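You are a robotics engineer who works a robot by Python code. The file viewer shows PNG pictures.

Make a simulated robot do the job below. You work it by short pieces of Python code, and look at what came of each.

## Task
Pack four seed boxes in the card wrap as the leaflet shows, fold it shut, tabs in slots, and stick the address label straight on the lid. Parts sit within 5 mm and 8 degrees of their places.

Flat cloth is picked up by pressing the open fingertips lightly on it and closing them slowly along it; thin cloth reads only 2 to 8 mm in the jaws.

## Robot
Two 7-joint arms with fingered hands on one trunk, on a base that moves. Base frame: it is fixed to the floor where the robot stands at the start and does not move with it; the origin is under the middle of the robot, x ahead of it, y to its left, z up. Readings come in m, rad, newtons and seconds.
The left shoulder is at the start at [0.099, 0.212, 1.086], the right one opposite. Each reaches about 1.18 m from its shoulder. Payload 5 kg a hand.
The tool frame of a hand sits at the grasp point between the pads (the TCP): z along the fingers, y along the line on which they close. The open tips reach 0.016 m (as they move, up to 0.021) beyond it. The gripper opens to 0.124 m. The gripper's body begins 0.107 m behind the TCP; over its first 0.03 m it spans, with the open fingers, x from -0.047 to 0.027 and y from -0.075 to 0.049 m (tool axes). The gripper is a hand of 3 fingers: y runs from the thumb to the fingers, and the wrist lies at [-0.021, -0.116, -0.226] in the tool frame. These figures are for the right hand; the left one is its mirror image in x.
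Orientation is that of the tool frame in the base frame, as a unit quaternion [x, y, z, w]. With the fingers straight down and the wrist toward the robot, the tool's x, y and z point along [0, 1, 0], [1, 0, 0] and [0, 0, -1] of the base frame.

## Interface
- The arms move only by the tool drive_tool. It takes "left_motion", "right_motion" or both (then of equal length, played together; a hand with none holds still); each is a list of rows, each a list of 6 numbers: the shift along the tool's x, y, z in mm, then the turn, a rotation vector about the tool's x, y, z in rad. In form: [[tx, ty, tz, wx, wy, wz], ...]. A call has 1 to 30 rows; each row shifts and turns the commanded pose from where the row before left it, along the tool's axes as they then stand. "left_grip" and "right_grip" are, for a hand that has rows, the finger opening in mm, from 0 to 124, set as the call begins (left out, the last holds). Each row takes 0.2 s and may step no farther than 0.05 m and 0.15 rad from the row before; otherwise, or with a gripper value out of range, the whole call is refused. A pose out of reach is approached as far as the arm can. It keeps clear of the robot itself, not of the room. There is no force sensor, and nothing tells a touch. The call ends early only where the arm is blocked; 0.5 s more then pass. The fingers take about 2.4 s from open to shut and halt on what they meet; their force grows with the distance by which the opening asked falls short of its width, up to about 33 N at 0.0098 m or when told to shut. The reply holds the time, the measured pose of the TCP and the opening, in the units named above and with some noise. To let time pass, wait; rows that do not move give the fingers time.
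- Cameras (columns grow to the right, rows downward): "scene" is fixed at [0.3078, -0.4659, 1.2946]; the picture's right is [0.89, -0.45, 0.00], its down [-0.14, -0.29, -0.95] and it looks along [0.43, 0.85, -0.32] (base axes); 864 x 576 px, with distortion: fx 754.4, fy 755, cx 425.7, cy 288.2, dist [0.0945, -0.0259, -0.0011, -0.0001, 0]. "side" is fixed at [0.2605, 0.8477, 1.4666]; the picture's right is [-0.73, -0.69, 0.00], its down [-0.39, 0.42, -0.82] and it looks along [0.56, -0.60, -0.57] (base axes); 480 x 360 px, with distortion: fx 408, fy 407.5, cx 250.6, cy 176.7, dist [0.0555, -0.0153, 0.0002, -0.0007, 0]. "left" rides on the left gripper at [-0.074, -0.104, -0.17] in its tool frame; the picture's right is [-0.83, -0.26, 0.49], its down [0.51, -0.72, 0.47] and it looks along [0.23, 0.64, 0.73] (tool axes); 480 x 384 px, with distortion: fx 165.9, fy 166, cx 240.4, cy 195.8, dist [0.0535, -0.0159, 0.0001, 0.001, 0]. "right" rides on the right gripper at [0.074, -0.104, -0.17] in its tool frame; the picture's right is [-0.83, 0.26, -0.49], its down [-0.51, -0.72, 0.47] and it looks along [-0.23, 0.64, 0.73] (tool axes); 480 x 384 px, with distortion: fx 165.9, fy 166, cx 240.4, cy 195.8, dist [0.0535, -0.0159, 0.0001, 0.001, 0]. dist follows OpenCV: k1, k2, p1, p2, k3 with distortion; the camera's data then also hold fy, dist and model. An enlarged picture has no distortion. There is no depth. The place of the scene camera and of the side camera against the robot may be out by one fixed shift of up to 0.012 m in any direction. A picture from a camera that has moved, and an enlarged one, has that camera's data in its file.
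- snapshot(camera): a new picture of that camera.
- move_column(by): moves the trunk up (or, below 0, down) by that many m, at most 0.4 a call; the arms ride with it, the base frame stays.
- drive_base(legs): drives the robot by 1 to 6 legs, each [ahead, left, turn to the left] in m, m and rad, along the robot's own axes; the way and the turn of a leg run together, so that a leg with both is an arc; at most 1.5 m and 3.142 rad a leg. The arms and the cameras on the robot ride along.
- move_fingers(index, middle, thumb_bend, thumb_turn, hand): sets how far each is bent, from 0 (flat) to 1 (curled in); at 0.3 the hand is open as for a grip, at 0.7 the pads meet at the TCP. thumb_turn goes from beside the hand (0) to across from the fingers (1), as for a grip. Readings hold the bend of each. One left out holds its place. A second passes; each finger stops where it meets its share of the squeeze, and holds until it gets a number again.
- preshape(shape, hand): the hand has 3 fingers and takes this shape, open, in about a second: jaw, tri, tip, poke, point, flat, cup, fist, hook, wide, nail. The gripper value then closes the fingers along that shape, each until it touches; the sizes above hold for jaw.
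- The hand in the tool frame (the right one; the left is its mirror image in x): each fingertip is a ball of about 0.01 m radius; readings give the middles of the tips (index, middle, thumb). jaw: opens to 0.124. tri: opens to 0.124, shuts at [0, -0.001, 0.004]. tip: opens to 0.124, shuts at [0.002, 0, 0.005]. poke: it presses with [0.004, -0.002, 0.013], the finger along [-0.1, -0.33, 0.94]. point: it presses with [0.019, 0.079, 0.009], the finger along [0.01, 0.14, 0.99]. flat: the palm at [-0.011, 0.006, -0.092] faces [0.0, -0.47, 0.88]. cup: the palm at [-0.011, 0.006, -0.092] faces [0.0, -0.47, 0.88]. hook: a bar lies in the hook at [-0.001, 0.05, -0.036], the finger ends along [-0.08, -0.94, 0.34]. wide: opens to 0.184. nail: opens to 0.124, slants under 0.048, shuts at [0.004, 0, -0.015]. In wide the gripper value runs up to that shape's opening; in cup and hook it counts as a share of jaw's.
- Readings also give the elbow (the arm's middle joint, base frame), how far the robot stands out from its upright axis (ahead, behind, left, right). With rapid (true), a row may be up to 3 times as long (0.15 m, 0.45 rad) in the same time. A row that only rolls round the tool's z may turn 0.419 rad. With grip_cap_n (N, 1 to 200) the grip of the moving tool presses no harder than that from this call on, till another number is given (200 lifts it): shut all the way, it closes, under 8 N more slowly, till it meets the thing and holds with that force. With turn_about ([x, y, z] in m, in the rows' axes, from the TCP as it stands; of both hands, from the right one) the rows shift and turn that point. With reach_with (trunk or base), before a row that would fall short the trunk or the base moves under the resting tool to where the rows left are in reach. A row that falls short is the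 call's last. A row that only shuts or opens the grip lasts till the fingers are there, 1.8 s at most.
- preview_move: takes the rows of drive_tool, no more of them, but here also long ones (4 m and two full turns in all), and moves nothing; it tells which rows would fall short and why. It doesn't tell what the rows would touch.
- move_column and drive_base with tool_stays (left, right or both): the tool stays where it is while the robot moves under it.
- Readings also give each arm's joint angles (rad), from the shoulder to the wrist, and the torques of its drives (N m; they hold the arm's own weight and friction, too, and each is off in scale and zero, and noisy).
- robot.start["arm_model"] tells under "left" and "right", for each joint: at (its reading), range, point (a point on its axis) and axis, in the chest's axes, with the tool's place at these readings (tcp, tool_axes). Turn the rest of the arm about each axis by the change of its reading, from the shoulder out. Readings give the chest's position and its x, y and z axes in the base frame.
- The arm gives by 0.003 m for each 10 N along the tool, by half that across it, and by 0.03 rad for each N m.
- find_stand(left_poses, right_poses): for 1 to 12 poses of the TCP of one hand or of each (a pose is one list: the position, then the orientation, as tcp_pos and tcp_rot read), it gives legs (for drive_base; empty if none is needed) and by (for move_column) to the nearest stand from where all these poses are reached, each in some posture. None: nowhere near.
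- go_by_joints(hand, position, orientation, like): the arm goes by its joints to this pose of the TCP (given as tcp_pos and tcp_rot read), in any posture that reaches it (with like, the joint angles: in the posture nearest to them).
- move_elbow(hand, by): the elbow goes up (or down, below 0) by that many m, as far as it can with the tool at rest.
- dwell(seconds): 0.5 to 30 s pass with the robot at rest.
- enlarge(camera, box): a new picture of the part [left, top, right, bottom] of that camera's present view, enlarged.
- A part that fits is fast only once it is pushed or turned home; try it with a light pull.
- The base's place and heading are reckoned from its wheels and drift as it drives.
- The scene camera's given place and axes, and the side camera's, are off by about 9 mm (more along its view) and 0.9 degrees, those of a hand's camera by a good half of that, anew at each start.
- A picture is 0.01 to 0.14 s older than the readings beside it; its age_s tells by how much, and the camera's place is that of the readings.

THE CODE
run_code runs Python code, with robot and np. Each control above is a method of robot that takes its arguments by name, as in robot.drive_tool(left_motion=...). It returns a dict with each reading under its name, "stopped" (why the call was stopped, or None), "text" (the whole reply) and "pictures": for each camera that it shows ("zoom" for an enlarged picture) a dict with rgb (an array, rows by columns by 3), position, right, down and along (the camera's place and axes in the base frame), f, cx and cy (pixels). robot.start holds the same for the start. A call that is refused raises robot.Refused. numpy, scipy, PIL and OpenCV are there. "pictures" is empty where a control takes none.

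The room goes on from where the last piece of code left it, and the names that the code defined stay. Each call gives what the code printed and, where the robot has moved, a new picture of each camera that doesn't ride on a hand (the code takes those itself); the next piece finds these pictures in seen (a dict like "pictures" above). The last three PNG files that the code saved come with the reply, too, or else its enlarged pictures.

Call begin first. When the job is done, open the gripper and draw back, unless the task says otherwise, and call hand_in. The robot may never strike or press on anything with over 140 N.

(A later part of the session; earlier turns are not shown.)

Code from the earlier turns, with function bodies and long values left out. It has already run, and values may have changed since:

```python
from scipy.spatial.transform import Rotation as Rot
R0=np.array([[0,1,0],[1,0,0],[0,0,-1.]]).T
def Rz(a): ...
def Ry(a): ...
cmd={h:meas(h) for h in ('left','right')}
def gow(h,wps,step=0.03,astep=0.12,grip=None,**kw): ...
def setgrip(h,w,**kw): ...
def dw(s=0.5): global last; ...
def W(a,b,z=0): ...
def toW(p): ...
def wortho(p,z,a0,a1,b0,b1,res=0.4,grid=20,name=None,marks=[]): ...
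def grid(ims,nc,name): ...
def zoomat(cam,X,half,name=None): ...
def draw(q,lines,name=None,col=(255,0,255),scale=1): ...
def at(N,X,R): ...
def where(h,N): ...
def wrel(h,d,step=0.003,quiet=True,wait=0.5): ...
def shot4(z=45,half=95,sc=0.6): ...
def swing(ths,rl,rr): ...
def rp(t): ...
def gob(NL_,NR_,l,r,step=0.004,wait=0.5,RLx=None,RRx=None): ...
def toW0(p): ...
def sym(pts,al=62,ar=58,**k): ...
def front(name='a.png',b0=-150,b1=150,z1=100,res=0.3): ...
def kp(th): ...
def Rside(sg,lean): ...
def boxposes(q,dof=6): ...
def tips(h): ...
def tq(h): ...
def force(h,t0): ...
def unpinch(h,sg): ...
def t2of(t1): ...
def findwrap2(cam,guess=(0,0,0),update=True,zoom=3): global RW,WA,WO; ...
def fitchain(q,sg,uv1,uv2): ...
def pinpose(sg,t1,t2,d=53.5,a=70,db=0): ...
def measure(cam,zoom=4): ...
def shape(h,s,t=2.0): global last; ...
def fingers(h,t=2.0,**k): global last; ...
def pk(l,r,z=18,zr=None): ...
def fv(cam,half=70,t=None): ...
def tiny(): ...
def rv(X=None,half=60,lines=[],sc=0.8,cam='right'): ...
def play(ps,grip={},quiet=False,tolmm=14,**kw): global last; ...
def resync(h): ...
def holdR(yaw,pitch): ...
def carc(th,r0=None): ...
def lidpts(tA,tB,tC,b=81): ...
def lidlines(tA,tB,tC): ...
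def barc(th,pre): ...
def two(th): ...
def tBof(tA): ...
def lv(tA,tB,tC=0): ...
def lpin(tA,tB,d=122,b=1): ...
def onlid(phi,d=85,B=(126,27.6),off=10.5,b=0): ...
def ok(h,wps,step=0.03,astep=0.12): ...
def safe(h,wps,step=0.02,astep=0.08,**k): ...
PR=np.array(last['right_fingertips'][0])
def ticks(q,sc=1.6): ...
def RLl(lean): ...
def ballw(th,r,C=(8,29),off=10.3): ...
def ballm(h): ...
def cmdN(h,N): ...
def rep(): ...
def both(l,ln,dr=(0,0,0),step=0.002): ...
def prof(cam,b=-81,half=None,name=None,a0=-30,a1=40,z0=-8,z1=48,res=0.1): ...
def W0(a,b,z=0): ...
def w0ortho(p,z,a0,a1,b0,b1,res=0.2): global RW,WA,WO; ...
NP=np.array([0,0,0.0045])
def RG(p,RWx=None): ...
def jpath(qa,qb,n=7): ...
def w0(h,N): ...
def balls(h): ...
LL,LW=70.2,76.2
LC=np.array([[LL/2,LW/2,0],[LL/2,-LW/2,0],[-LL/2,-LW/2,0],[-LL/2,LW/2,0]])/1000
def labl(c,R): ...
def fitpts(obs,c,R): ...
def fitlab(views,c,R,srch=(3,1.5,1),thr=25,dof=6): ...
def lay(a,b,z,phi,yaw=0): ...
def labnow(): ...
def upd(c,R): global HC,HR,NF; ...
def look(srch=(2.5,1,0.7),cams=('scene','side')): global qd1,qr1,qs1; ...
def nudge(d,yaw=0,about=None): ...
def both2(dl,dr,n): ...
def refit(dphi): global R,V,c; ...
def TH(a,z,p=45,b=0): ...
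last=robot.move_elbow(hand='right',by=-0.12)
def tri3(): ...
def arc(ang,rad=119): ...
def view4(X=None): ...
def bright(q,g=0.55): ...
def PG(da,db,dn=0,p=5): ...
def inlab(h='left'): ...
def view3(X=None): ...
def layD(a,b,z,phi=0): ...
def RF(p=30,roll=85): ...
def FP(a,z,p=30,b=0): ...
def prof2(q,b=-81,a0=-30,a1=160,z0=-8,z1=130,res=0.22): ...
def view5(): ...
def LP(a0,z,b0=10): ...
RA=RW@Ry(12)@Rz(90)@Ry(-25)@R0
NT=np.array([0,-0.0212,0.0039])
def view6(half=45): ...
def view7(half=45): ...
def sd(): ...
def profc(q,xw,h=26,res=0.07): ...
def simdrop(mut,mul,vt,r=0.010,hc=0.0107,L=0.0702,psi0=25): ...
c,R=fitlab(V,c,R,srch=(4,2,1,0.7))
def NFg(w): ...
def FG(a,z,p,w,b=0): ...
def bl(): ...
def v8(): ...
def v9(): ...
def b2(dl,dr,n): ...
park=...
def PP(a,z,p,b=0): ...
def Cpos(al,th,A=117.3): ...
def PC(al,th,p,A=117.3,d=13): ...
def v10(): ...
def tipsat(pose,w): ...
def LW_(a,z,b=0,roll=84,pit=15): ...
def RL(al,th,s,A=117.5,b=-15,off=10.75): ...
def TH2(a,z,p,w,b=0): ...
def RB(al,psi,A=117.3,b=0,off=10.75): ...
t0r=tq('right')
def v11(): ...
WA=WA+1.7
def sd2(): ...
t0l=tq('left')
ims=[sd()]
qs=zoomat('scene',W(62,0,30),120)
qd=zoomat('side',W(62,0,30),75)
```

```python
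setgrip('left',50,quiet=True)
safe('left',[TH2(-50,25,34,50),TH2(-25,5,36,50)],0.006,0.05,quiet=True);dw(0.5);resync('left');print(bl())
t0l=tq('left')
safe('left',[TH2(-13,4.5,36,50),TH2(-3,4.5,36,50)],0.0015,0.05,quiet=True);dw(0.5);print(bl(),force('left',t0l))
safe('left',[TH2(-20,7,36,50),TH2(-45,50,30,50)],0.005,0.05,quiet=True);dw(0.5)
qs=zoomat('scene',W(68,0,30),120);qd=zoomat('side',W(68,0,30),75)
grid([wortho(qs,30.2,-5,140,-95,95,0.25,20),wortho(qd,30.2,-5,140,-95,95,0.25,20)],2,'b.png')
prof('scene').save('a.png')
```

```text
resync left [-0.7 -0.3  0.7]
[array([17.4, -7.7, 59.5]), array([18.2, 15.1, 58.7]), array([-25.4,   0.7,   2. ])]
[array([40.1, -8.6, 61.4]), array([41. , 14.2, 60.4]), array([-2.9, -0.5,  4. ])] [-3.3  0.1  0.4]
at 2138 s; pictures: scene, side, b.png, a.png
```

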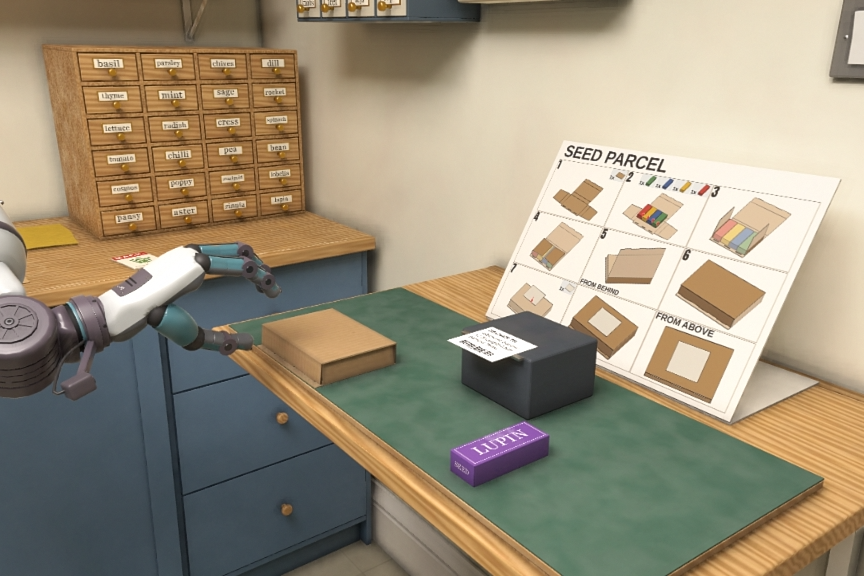

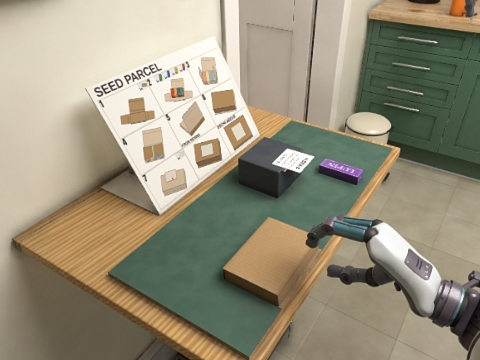

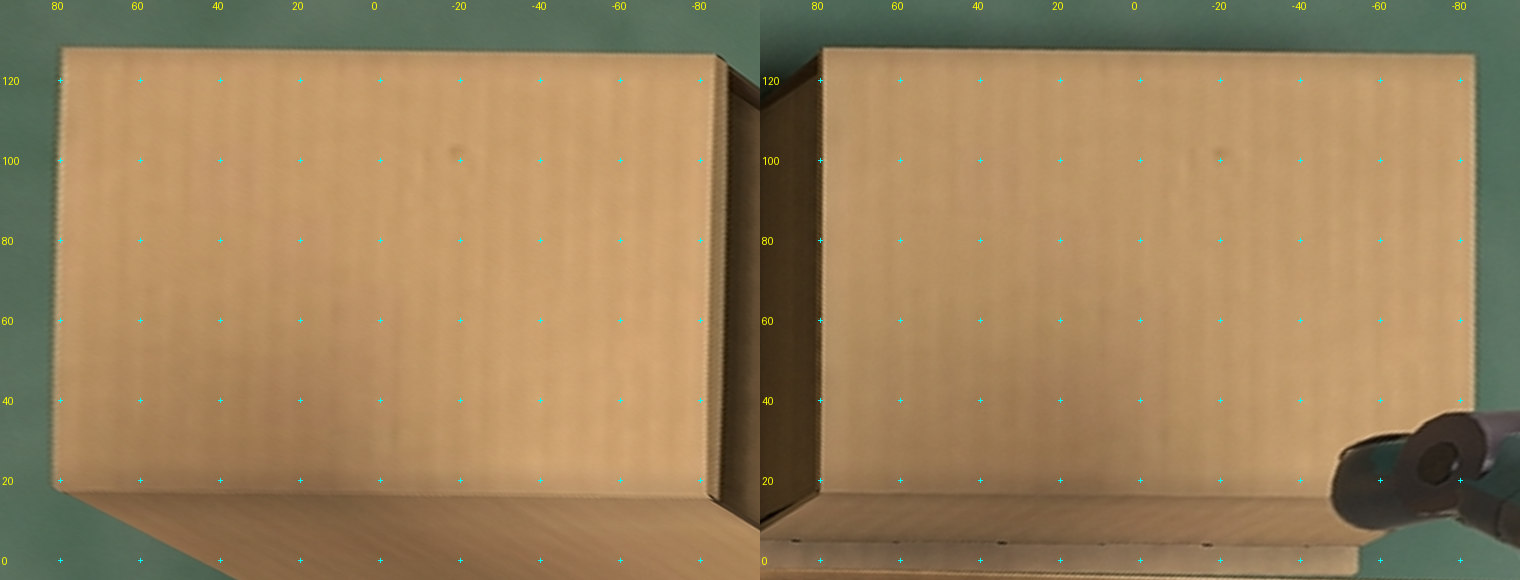

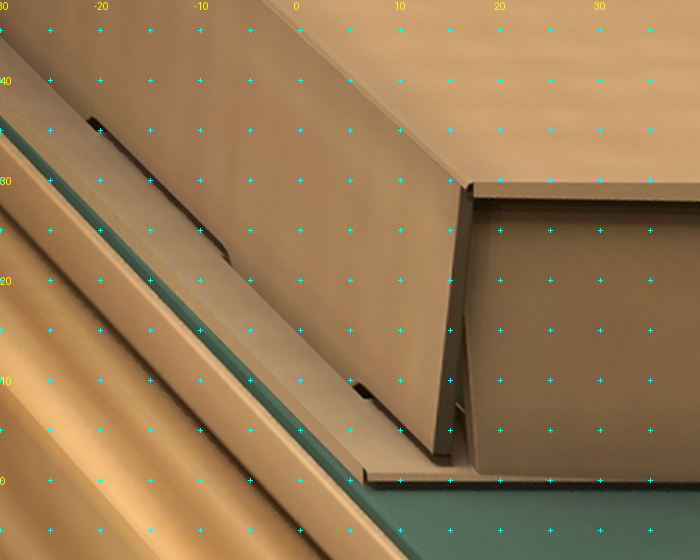

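```python
WO=W(6.5,-0.9,0);WA=WA-0.6;RW=Rz(WA);print(WO,WA)
setgrip('left',37,quiet=True)
wps=[at(NP,W0(-30,-40,100),RG(22)),at(NP,W0(10,-150,100),RG(12)),at(NP,W0(60,-226,85),RG(8)),at(NP,W0(85,-226,76.5),RG(8))]
safe('left',wps,0.015,0.06,quiet=True);dw(0.5);resync('left');dw(0.5)
safe('left',[at(NP,W0(117.5,-226.3,76.8),RG(8))],0.005,0.05,quiet=True);dw(0.5)
setgrip('left',12,quiet=True,grip_cap_n=7);dw(0.7)
print(w0('left',NP),[toW0(b[0]).round(1) for b in balls('left')],last['left_gripper_width'])
setgrip('left',0,quiet=True,grip_cap_n=7);dw(1.5)
print(w0('left',NP),last['left_gripper_width'])
V=[zoomat('scene',c,70),zoomat('side',c,60)]
c,R=fitlab(V,c,R,srch=(4,2,1,0.7))
grid([draw(V[0],labl(c,R),scale=0.8),draw(V[1],labl(c,R),scale=1.3)],2,'a.png')
```

```text
[0.5401 0.4104 0.8912] 10.9
resync left [-1.1 -0.7  1.6]
[ 117.1 -225.9   76. ] [array([ 118.7, -234.1,   92. ]), array([ 120.2, -210.9,   90.9]), array([ 114.2, -226.4,   59.1])] 0.0121
[ 117.9 -225.7   76.1] 0.001
label W [ 146.2 -236.3   75.1] yaw/pitch/roll [ 0.64 -0.28  0.01] Counter({0: 66, 1: 64}) med 0.03
at 2152 s; pictures: scene, side, a.png
```

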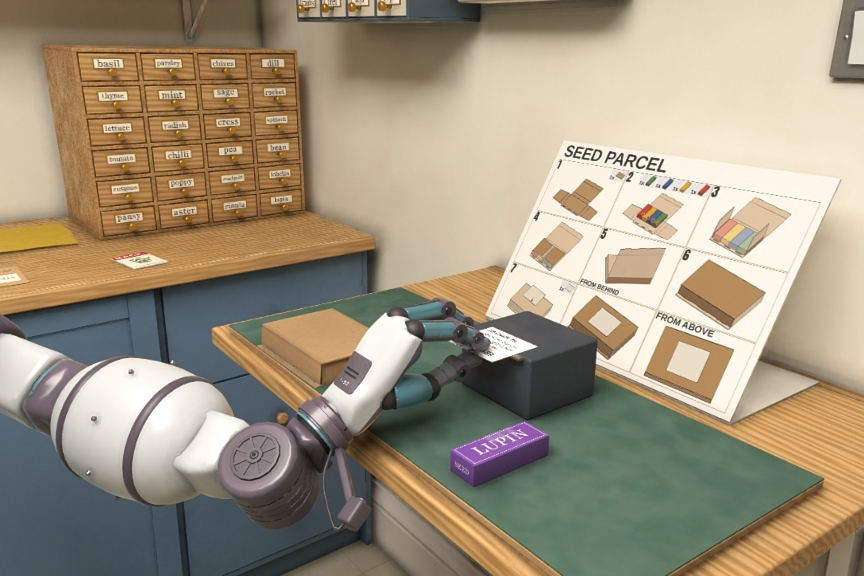

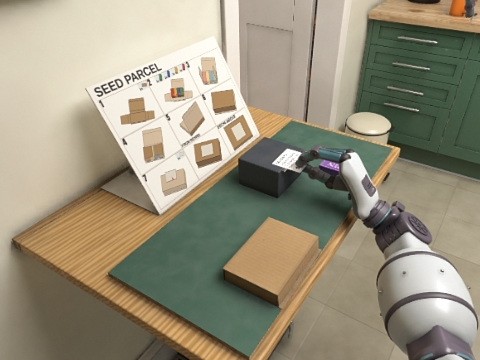

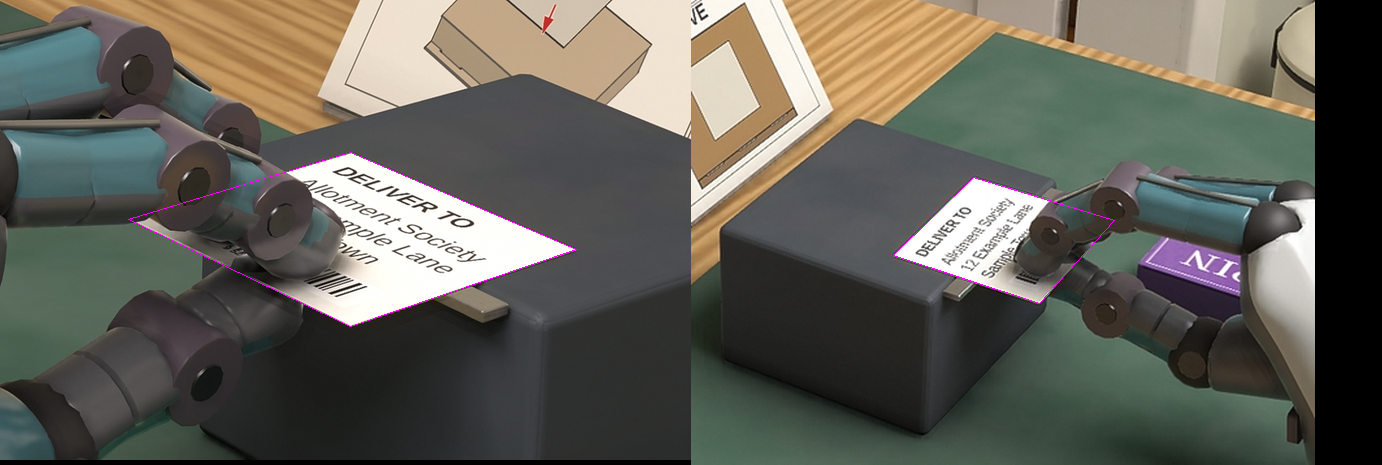

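```python
upd(c,R)
safe('left',[at(NP,W0(116.5,-226.3,83),RG(8)),at(NP,W0(110,-226.3,92),RG(8)),at(NP,W0(60,-226.3,95),RG(8))],0.002,0.05,quiet=True);dw(0.8)
c,R=labnow();R=R@Ry(4)
V=[zoomat('scene',c,75),zoomat('side',c,60)]
c,R=fitlab(V,c,R,srch=(6,3,1.5,0.7));upd(c,R)
grid([draw(V[0],labl(c,R),scale=0.8),draw(V[1],labl(c,R),scale=1.3)],2,'a.png')
```

```text
in hand [-0.4  2.3 29.3] [ 0.6  7.2 64. ] far edge [ 180.9 -197.8   75.3] [ 181.8 -274.    75.2]
label W [  89.5 -236.2   87.4] yaw/pitch/roll [-0.59 10.08 -0.49] Counter({1: 63, 0: 61}) med 0.07
in hand [-0.9 -1.4 29.3] [-0.7 -2.7 64.4] far edge [ 124.4 -198.5   80.9] [ 123.7 -274.7   81.6]
at 2161 s; pictures: scene, side, a.png
```

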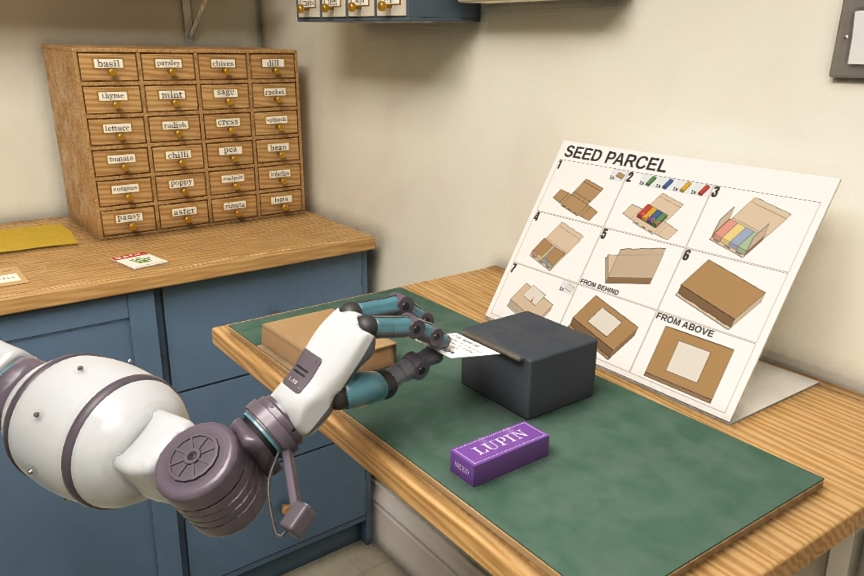

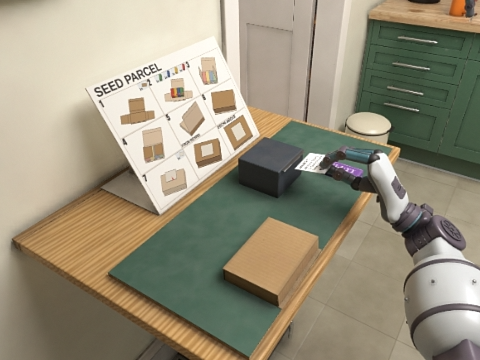

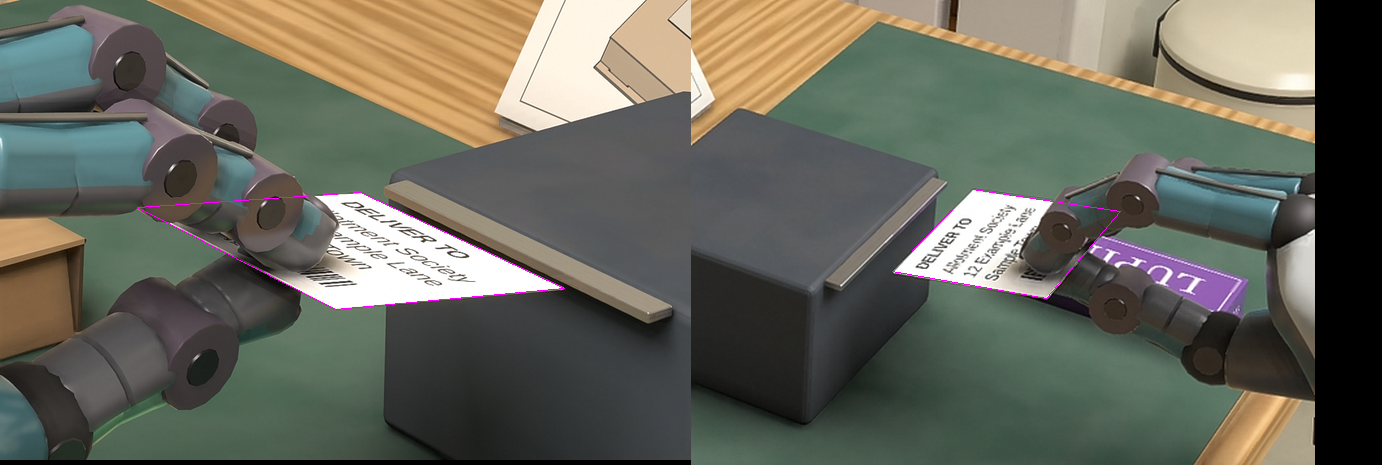

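```python
wp=[at(NP,W0(35,-170,100),RG(14)),lay(99,-60,62,24),lay(99,0,55,30),lay(99,0,40,30)]
print(ok('left',wp,0.015,0.06))
safe('left',wp,0.012,0.05,quiet=True);dw(0.8);resync('left');dw(0.5)
c,R=labnow()
def fitnow(c,R,srch=(5,2.5,1.2,0.7),show=True,half=(85,60)):
    V=[zoomat('scene',c,half[0]),zoomat('side',c,half[1])]
    c,R=fitlab(V,c,R,srch=srch)
    print('far',toW(c+R@LC[0]).round(1),toW(c+R@LC[1]).round(1),'near',toW(c+R@LC[3]).round(1),toW(c+R@LC[2]).round(1))
    if show: grid([draw(V[0],labl(c,R),scale=0.9),draw(V[1],labl(c,R),scale=1.4)],2,'a.png')
    return c,R
c,R=fitnow(c,R);upd(c,R);print(bl())
```

```text
every row is in reach
resync left [ 1.  -1.6 -0.8]
label W [69.6  3.4 56.3] yaw/pitch/roll [ 2.71 30.52  0.05] Counter({0: 68, 1: 53}) med 0.08
far [98.  42.9 38.5] [101.6 -33.3  38.5] near [37.6 40.  74.2] [ 41.2 -36.1  74.1]
in hand [ 0.8 -2.2 29.7] [ 2.6 -4.1 64.7] far edge [98.  42.9 38.5] [101.6 -33.3  38.5]
[array([53. , -5.1, 76.7]), array([52.2, 18.3, 77.7]), array([43.1,  2.6, 62.4])]
at 2168 s; pictures: scene, side, a.png
```

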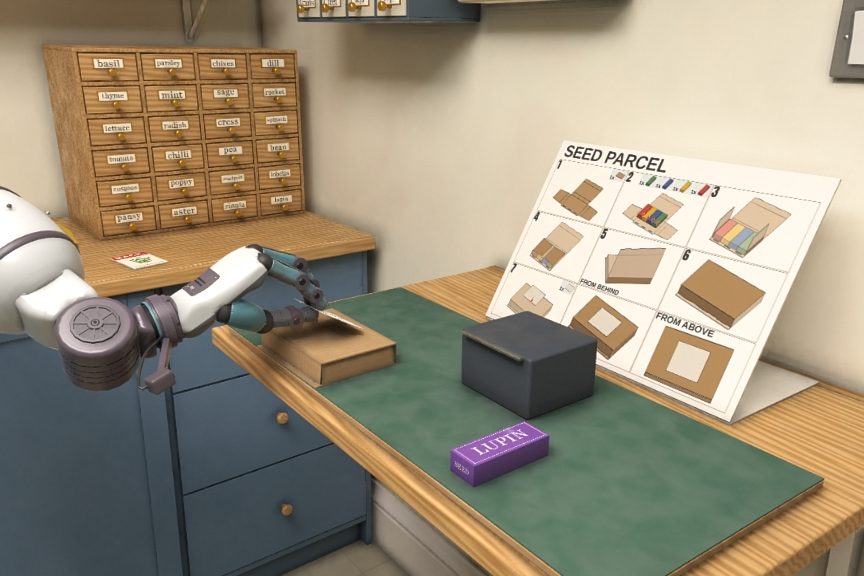

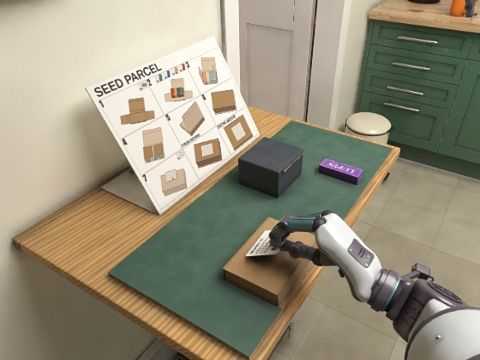

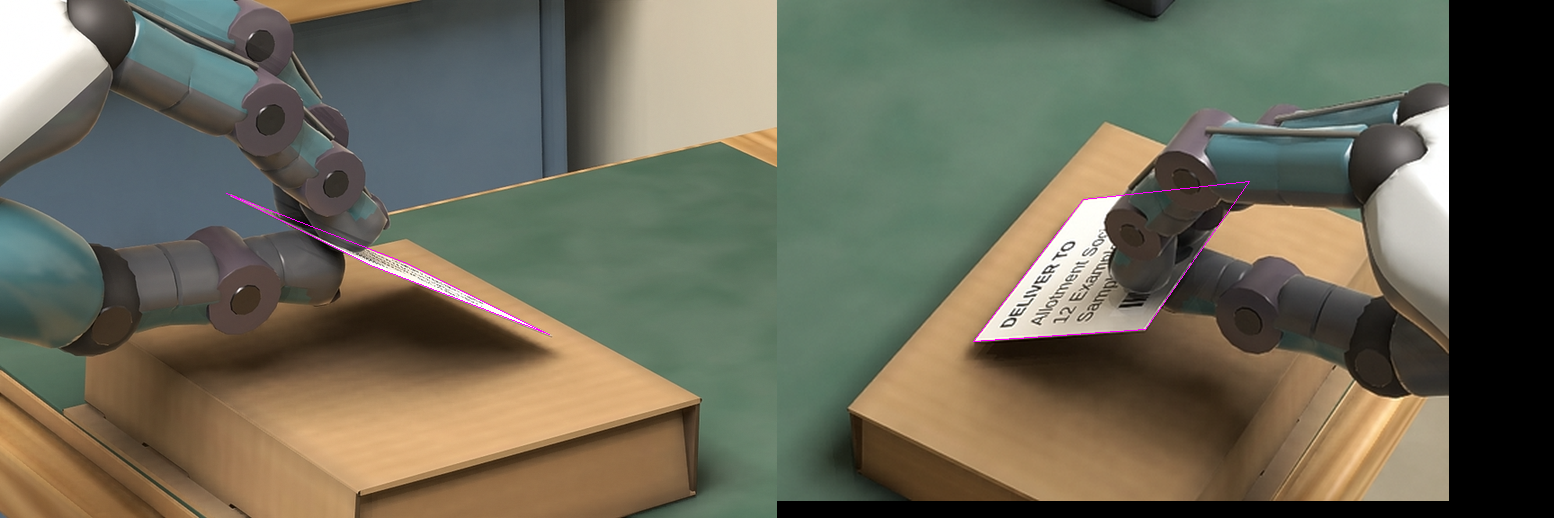

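```python
safe('left',[lay(99.3,0,36,27),lay(99.3,0,33.5,26)],0.0015,0.012,quiet=True);dw(1)
c,R=labnow();c,R=fitnow(c,R);print(bl())
```

```text
label W [68.5  1.3 48.2] yaw/pitch/roll [-2.16 26.7   1.5 ] Counter({0: 69, 1: 55}) med 0.11
far [101.7  38.1  33.3] [ 97.9 -37.9  31.5] near [39.  40.5 64.9] [ 35.3 -35.6  63.1]
[array([48.8, -5.1, 67.7]), array([52.1, 18.2, 68.9]), array([42. ,  2.7, 52.5])]
at 2172 s; pictures: scene, side, a.png
```

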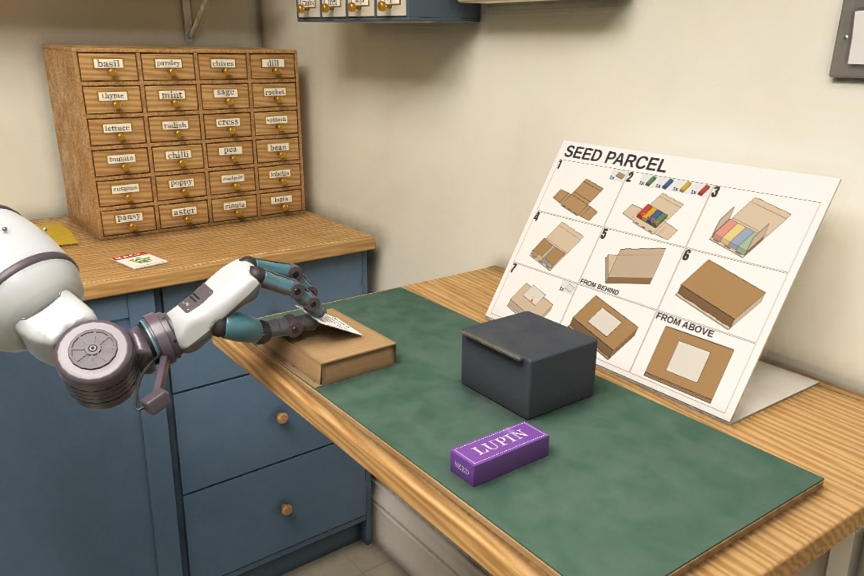

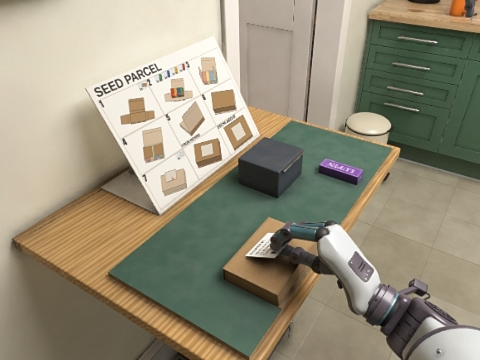

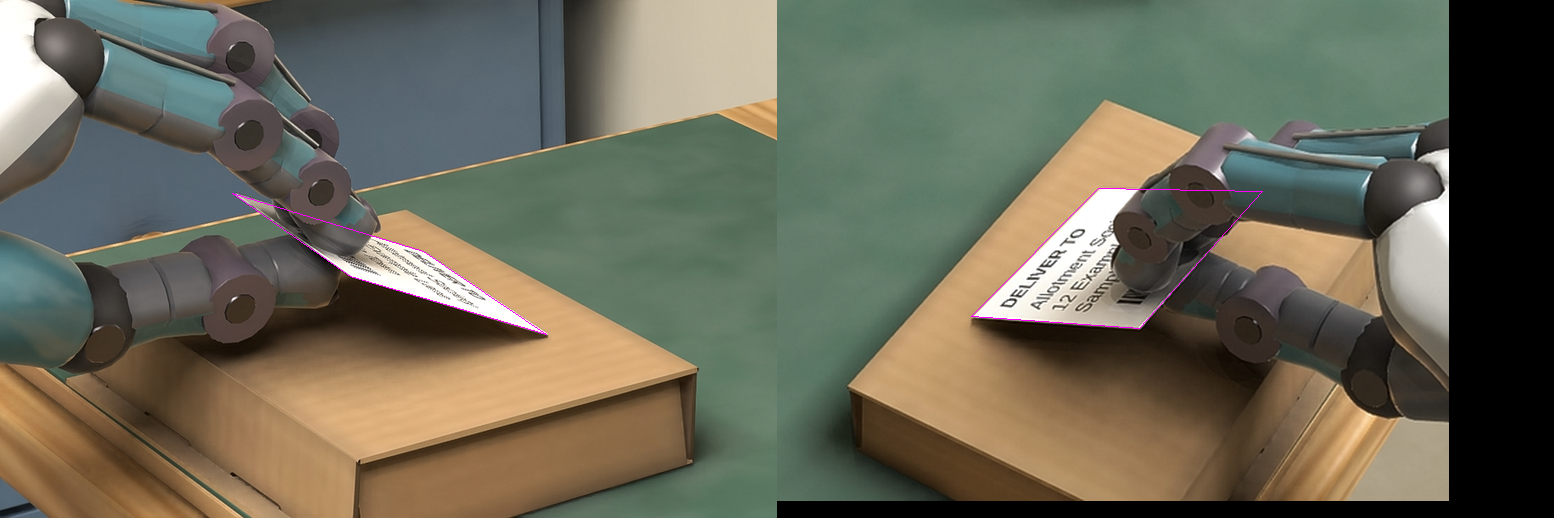

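```python
def corr(c,R,a,b,z,phi,gain=1.0):
    F=c+R@np.array([LL/2000,0,0]);Rd=RW@Ry(phi)
    dR=Rot.from_rotvec(Rot.from_matrix(Rd@R.T).as_rotvec()*gain).as_matrix()
    p,T=cmd['left'];Fd=F+(W(a,b,z)-F)*gain
    gow('left',[(Fd+dR@(p-F),dR@T)],0.001,0.008,quiet=True);dw(1)
    return Fd-dR@R@np.array([LL/2000,0,0]),dR@R
c,R=corr(c,R,99.3,0,32.6,26,0.9);c,R=fitnow(c,R);print(bl())
```

```text
label W [66.8 -1.2 48.2] yaw/pitch/roll [-0.97 26.3  -0.4 ] Counter({0: 68, 1: 57}) med 0.09
far [98.8 36.3 32.4] [ 97.8 -39.9  32.9] near [35.9 37.4 63.5] [ 34.8 -38.8  64. ]
[array([46.8, -8.2, 67.1]), array([48. , 13.7, 67.3]), array([39.8, -1. , 51.7])]
at 2174 s; pictures: scene, side, a.png
```

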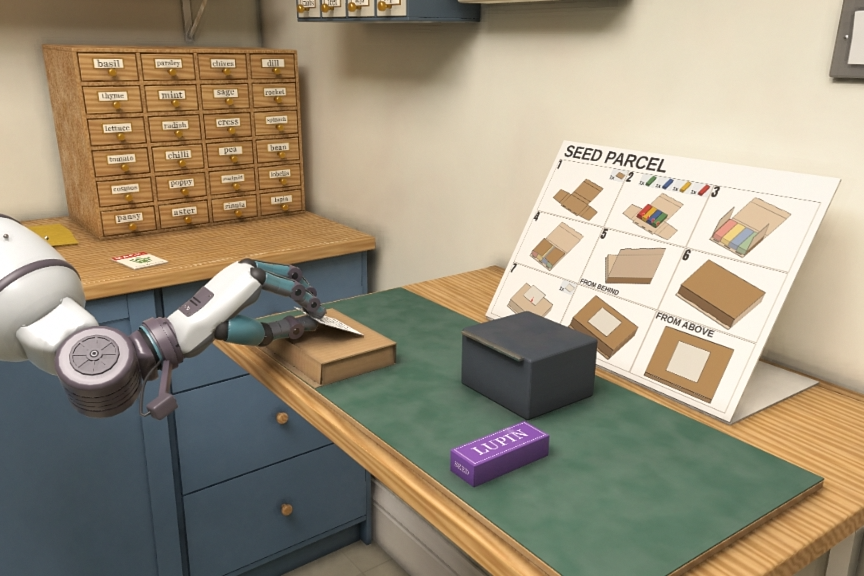

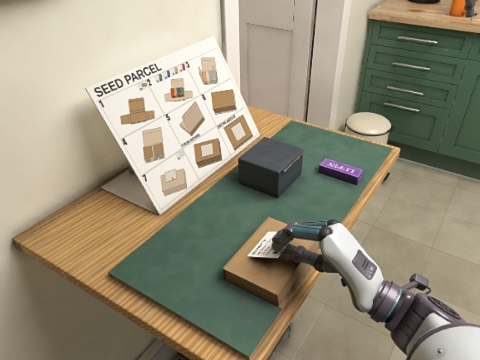

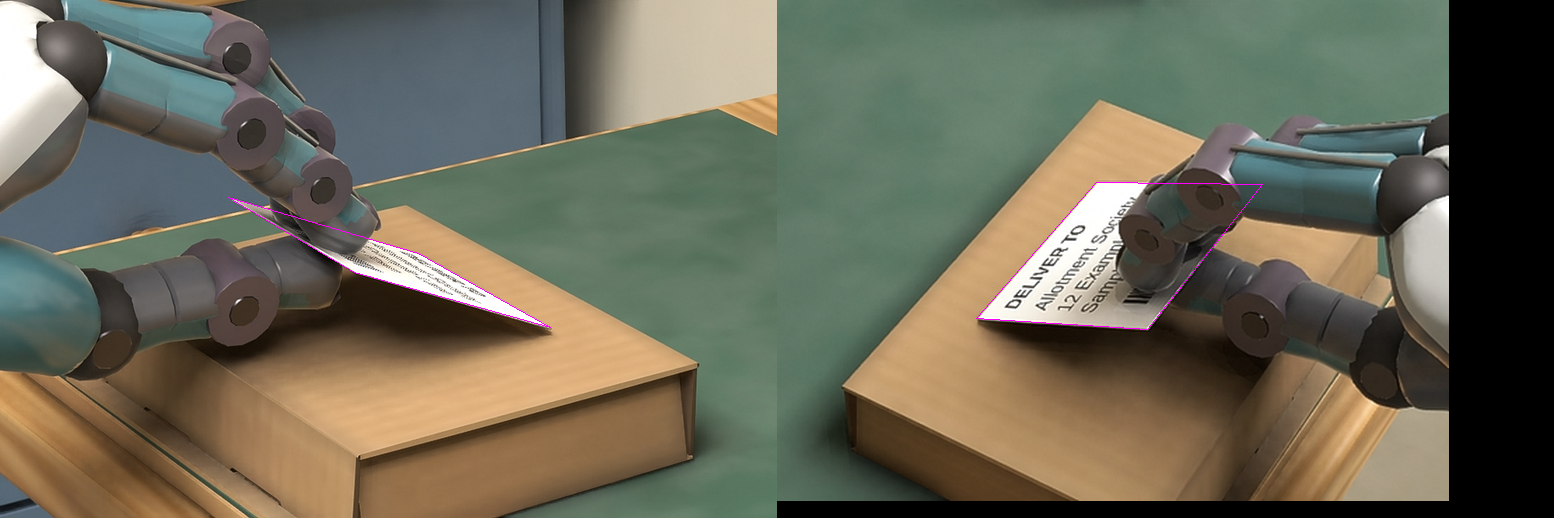

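```python
c,R=corr(c,R,100,0,30.6,26,0.85);c,R=fitnow(c,R);print(bl(),last['left_bend'])
```

```text
label W [69.4 -0.  46.3] yaw/pitch/roll [-0.33 25.25  0.13] Counter({0: 70, 1: 56}) med 0.10
far [101.4  37.9  31.4] [100.9 -38.3  31.2] near [37.9 38.3 61.3] [ 37.4 -37.9  61.1]
[array([49.8, -6.9, 65. ]), array([50.8, 15. , 65.4]), array([42.8,  0.3, 49.7])] [0.71, 0.7, 0.71, 1.0]
at 2176 s; pictures: scene, side, a.png
```

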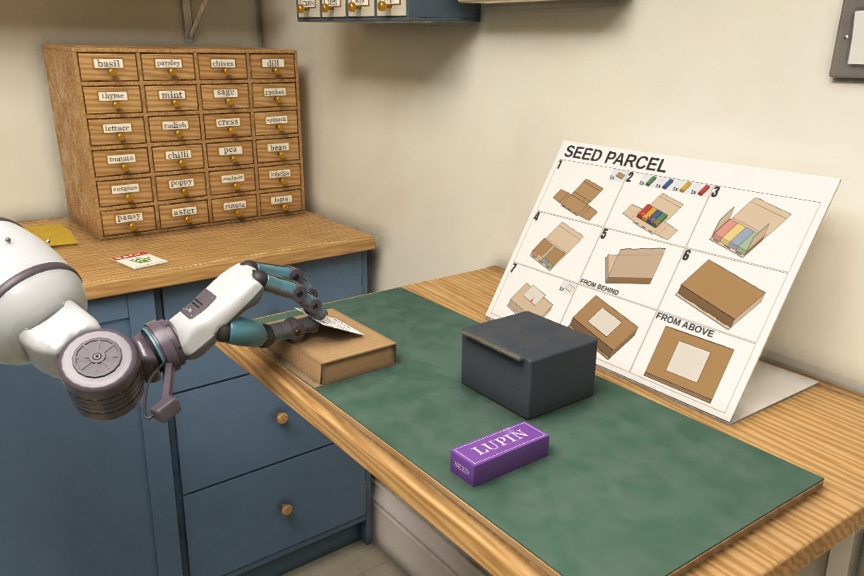

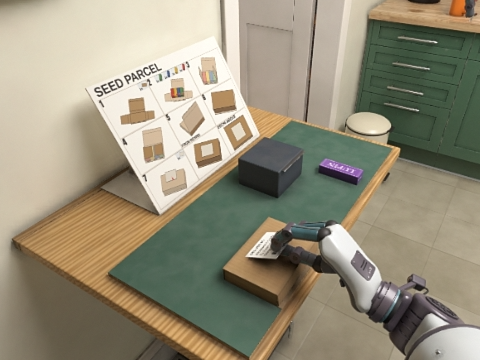

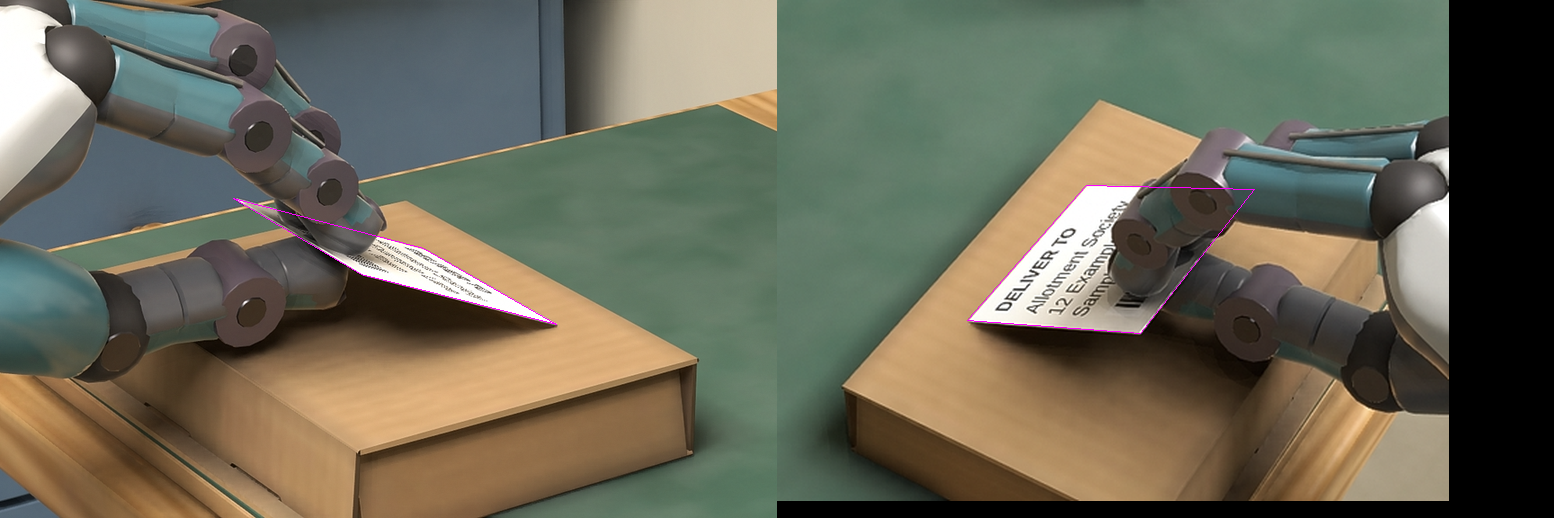

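```python
wrel('left',[-1.2,0,-0.6],step=0.0006,wait=0.8)
c,R=fitnow(c,R,show=False)
last=robot.move_fingers(index=0.6,middle=0.6,hand='left');print(last['stopped'],last['left_bend'])
last=robot.move_fingers(index=0.45,middle=0.45,hand='left');dw(0.6);print(last['left_bend'],bl())
c,R=fitnow(c,R)
```

```text
label W [66.5 -0.3 45.8] yaw/pitch/roll [-0.31 24.58  0.26] Counter({0: 70, 1: 58}) med 0.10
far [98.7 37.6 31.4] [ 98.1 -38.6  31.1] near [34.8 37.9 60.6] [ 34.3 -38.3  60.3]
None [0.67, 0.65, 0.71, 1.0]
[0.54, 0.53, 0.73, 1.0] [array([57.8, -8.1, 88.4]), array([57.8, 14.5, 90.3]), array([39.1, -0.5, 49.4])]
label W [67.2 -0.6 47.1] yaw/pitch/roll [-0.43 26.98  0.46] Counter({0: 96, 1: 85}) med 0.09
far [98.9 37.3 31.5] [ 98.1 -38.9  30.9] near [36.3 37.8 63.3] [ 35.5 -38.4  62.8]
at 2181 s; pictures: scene, side, a.png
```

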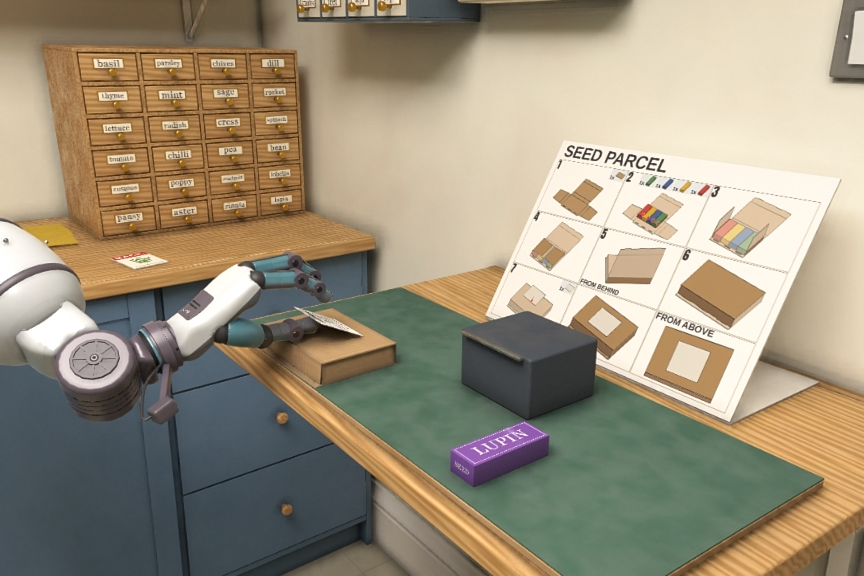

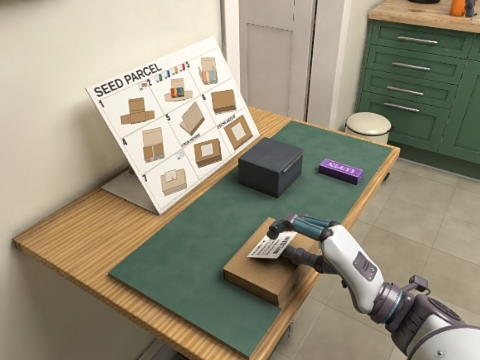

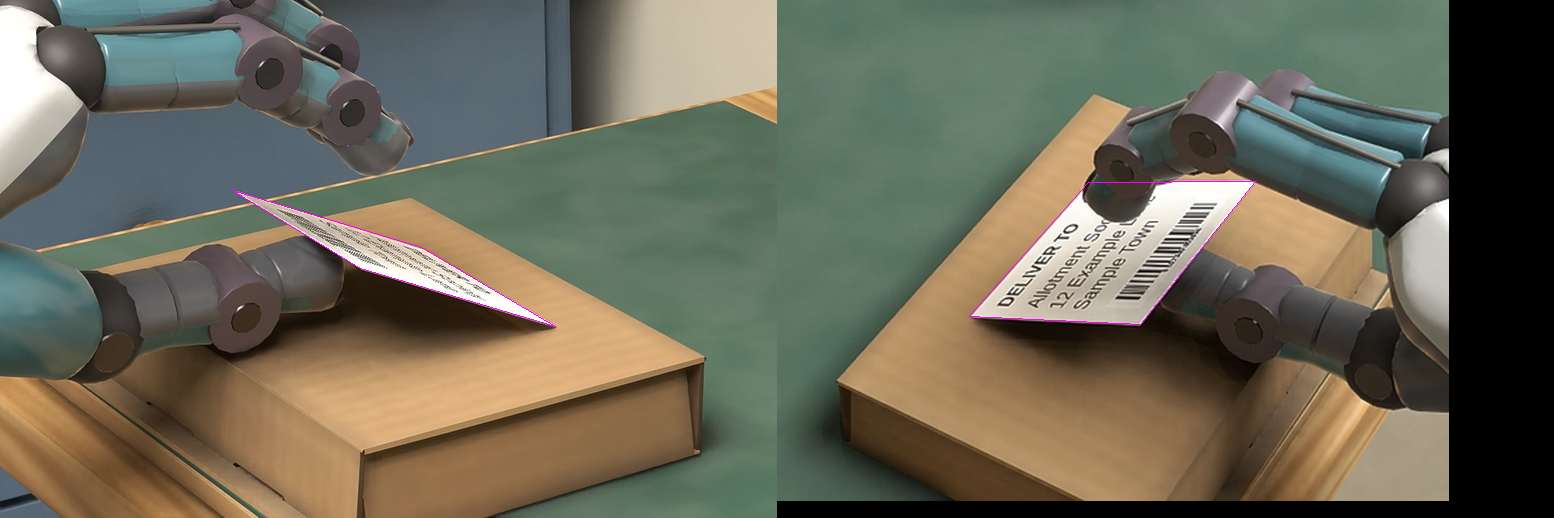

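```python
NTh=np.array(last['left_fingertips'][2]);print(NTh)
p_,T_=cmd['left'];X0=toW(p_+T_@NTh);print('cmd thumb',X0.round(1),'meas',where('left',NTh),Rot.from_matrix(RW.T@T_@R0.T).as_euler('ZYX',degrees=True))
def TM(da,dz,dp):
    return at(NTh,W(X0[0]+da,X0[1],X0[2]+dz),RW@Ry(dp)@RW.T@T_)
safe('left',[TM(-2,-1.5,8),TM(-5,-3.5,16)],0.0008,0.012,quiet=True);dw(0.8)
print(bl())
def refit2(dphi):
    global c,R
    X=c+R@np.array([LL/2000,0,0]);R2=R@Ry(dphi);c2=X-R2@np.array([LL/2000,0,0]);c,R=fitnow(c2,R2)
refit2(-5)
```

```text
[-0.0005 -0.0091  0.0034]
cmd thumb [40.3 -1.1 49.8] meas [39.1 -0.5 49.4] [ -0.391  -67.8801  -0.2081]
[array([ 74. , -10.2,  92.2]), array([73.6, 14.3, 91.5]), array([36.2, -1.2, 48.2])]
label W [70.2 -0.9 44.5] yaw/pitch/roll [-0.72 22.4   0.31] Counter({0: 96, 1: 88}) med 0.11
far [103.2  36.8  31.3] [102.  -39.4  30.9] near [38.3 37.6 58.1] [ 37.1 -38.6  57.7]
at 2187 s; pictures: scene, side, a.png
```

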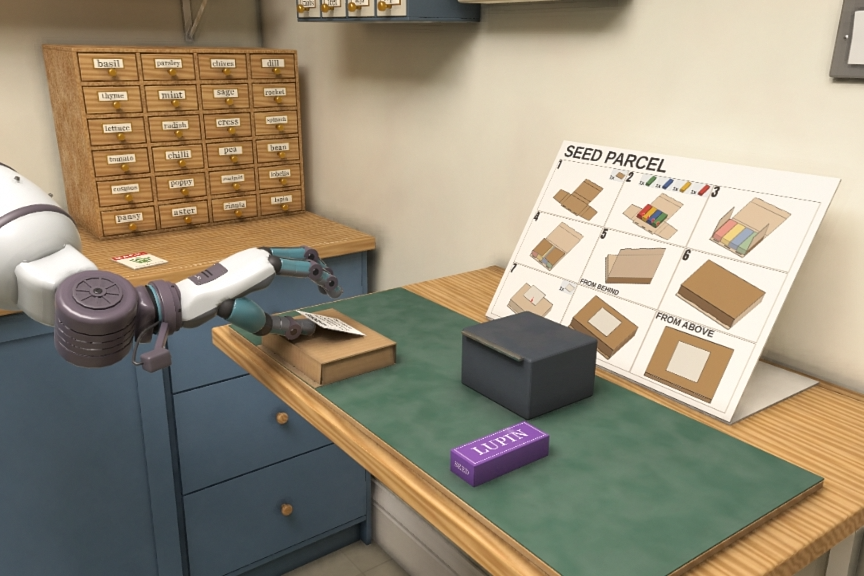

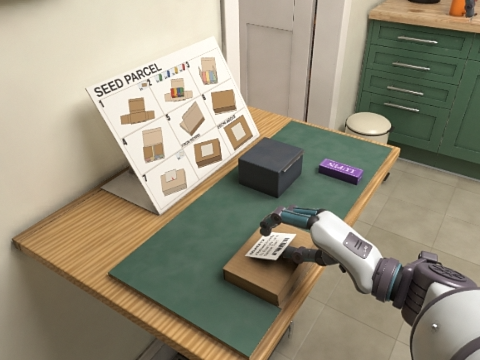

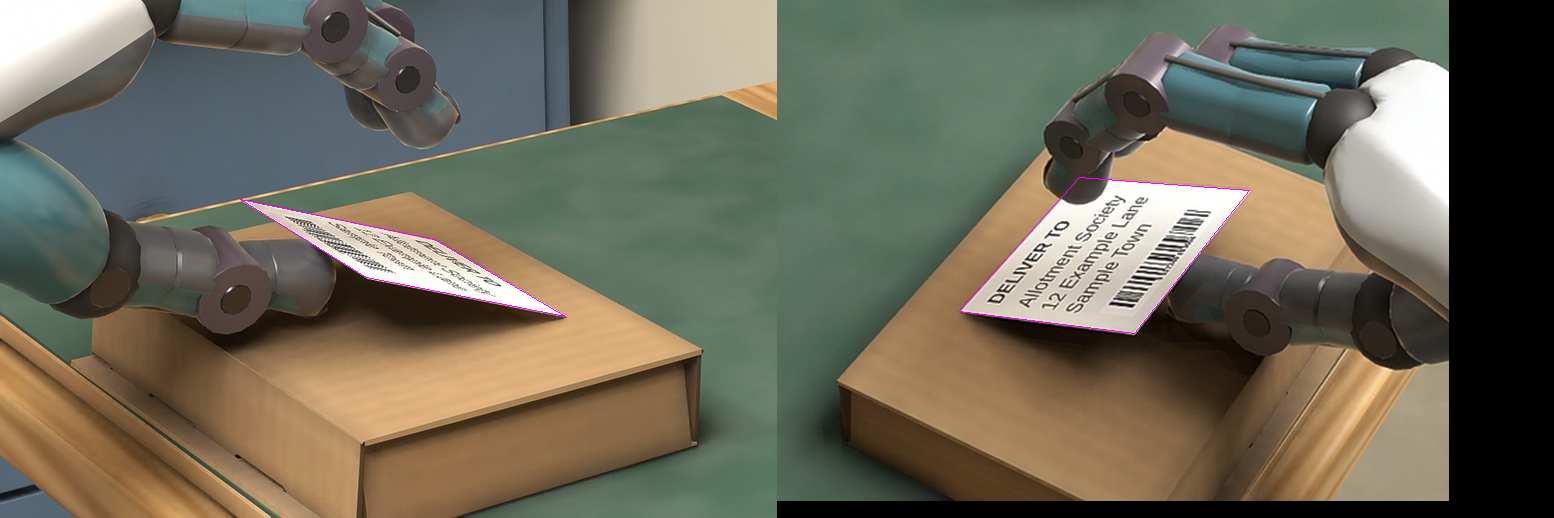

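```python
safe('left',[TM(-8,-4.5,16)],0.0006,0.012,quiet=True);dw(0.8)
print(bl());refit2(-1.5)
```

```text
[array([69.4, -9.5, 89.3]), array([68.9, 14.9, 88.6]), array([31.6, -0.5, 45.3])]
label W [69.7 -0.6 43.2] yaw/pitch/roll [-1.03 20.03  0.3 ] Counter({0: 96, 1: 87}) med 0.12
far [103.4  36.9  31.3] [101.9 -39.3  30.9] near [37.5 38.1 55.4] [ 36.  -38.1  55. ]
at 2190 s; pictures: scene, side, a.png
```

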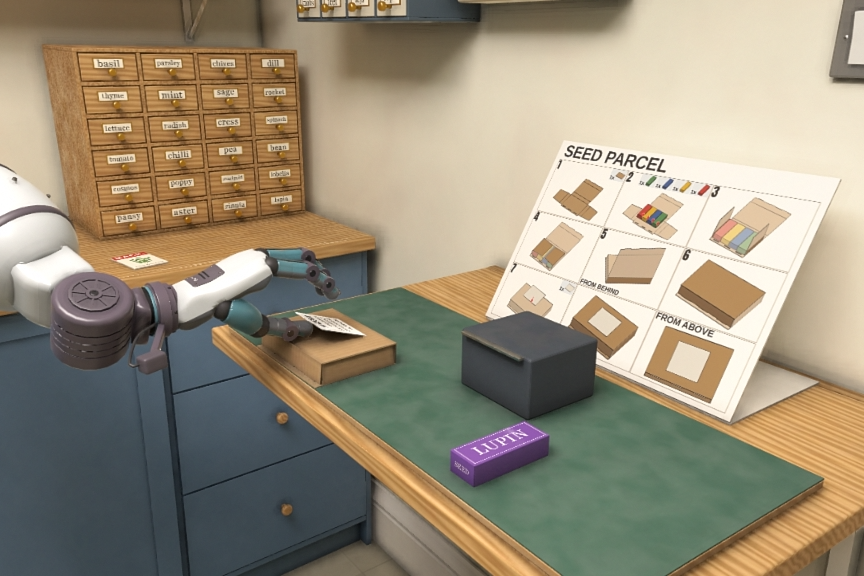

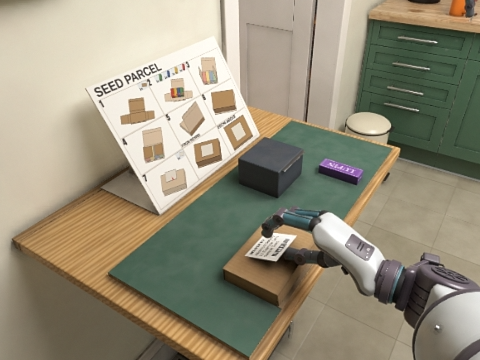

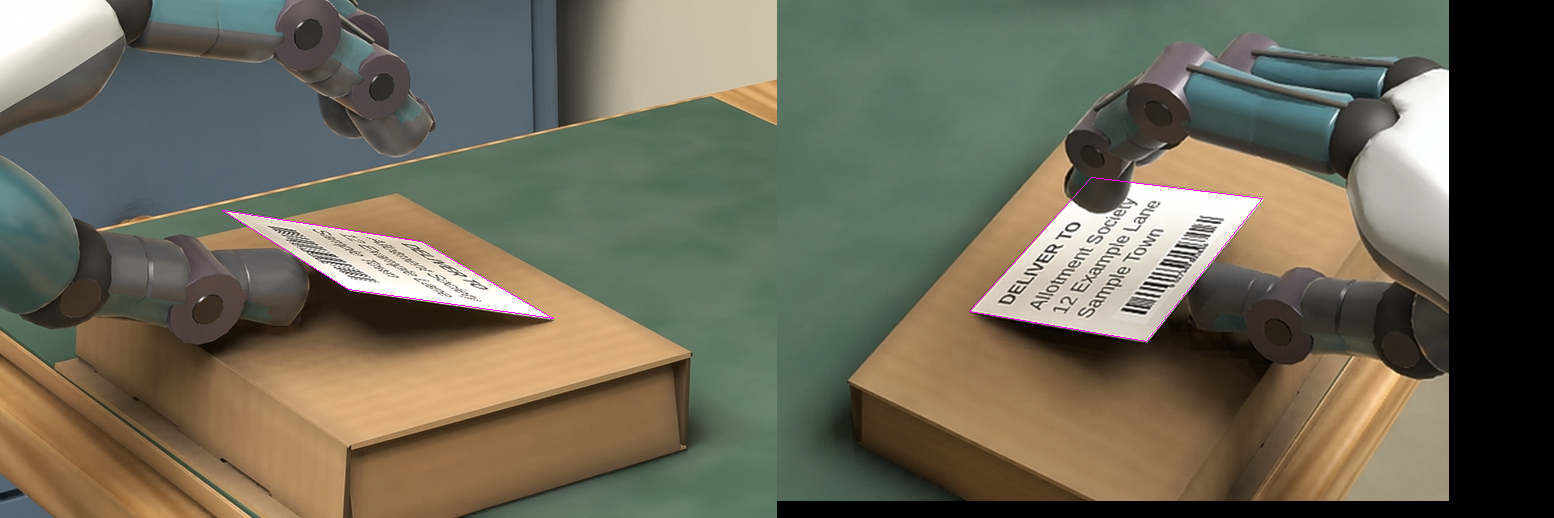

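```python
toP=[(np.array([0.66,-0.1,1.22]),Rz(30)@R0), at(PR,W(150,-130,220),RW@Rz(75)@Ry(-15)@R0), at(PR,W(160,-20,130),RA)]
safe('right',toP,0.025,0.08,quiet=True);resync('right');dw(0.5)
safe('right',[at(PR,W(125,-1,70),RA),at(PR,W(115,-1,47),RA)],0.006,0.05,quiet=True);dw(0.6)
t0r=tq('right');print(where('right',PR),bl())
def fit2(c,R,cams=('side','right'),srch=(3,1.5,0.8)):
    V=[zoomat(k,c,60 if k=='side' else 70) for k in cams]
    c,R=fitlab(V[:1],c,R,srch=srch,dof=6) if len(cams)==1 else fitlab(V,c,R,srch=srch)
    print('far',toW(c+R@LC[0]).round(1),toW(c+R@LC[1]).round(1),'near',toW(c+R@LC[3]).round(1),toW(c+R@LC[2]).round(1))
    return c,R
def lv():
    qd=zoomat('side',W(70,0,40),55);qr=zoomat('right',W(70,-10,40),60)
    grid([draw(qd,labl(c,R),scale=1.5),draw(qr,[],scale=1.5)],2,'a.png');return qd
qd=lv()
```

```text
resync right [ 1.9 -0.1 -1. ]
[115.   -0.6  48.2] [array([69.4, -9.5, 89.3]), array([68.9, 14.9, 88.6]), array([31.6, -0.5, 45.3])]
at 2203 s; pictures: scene, side, a.png
```

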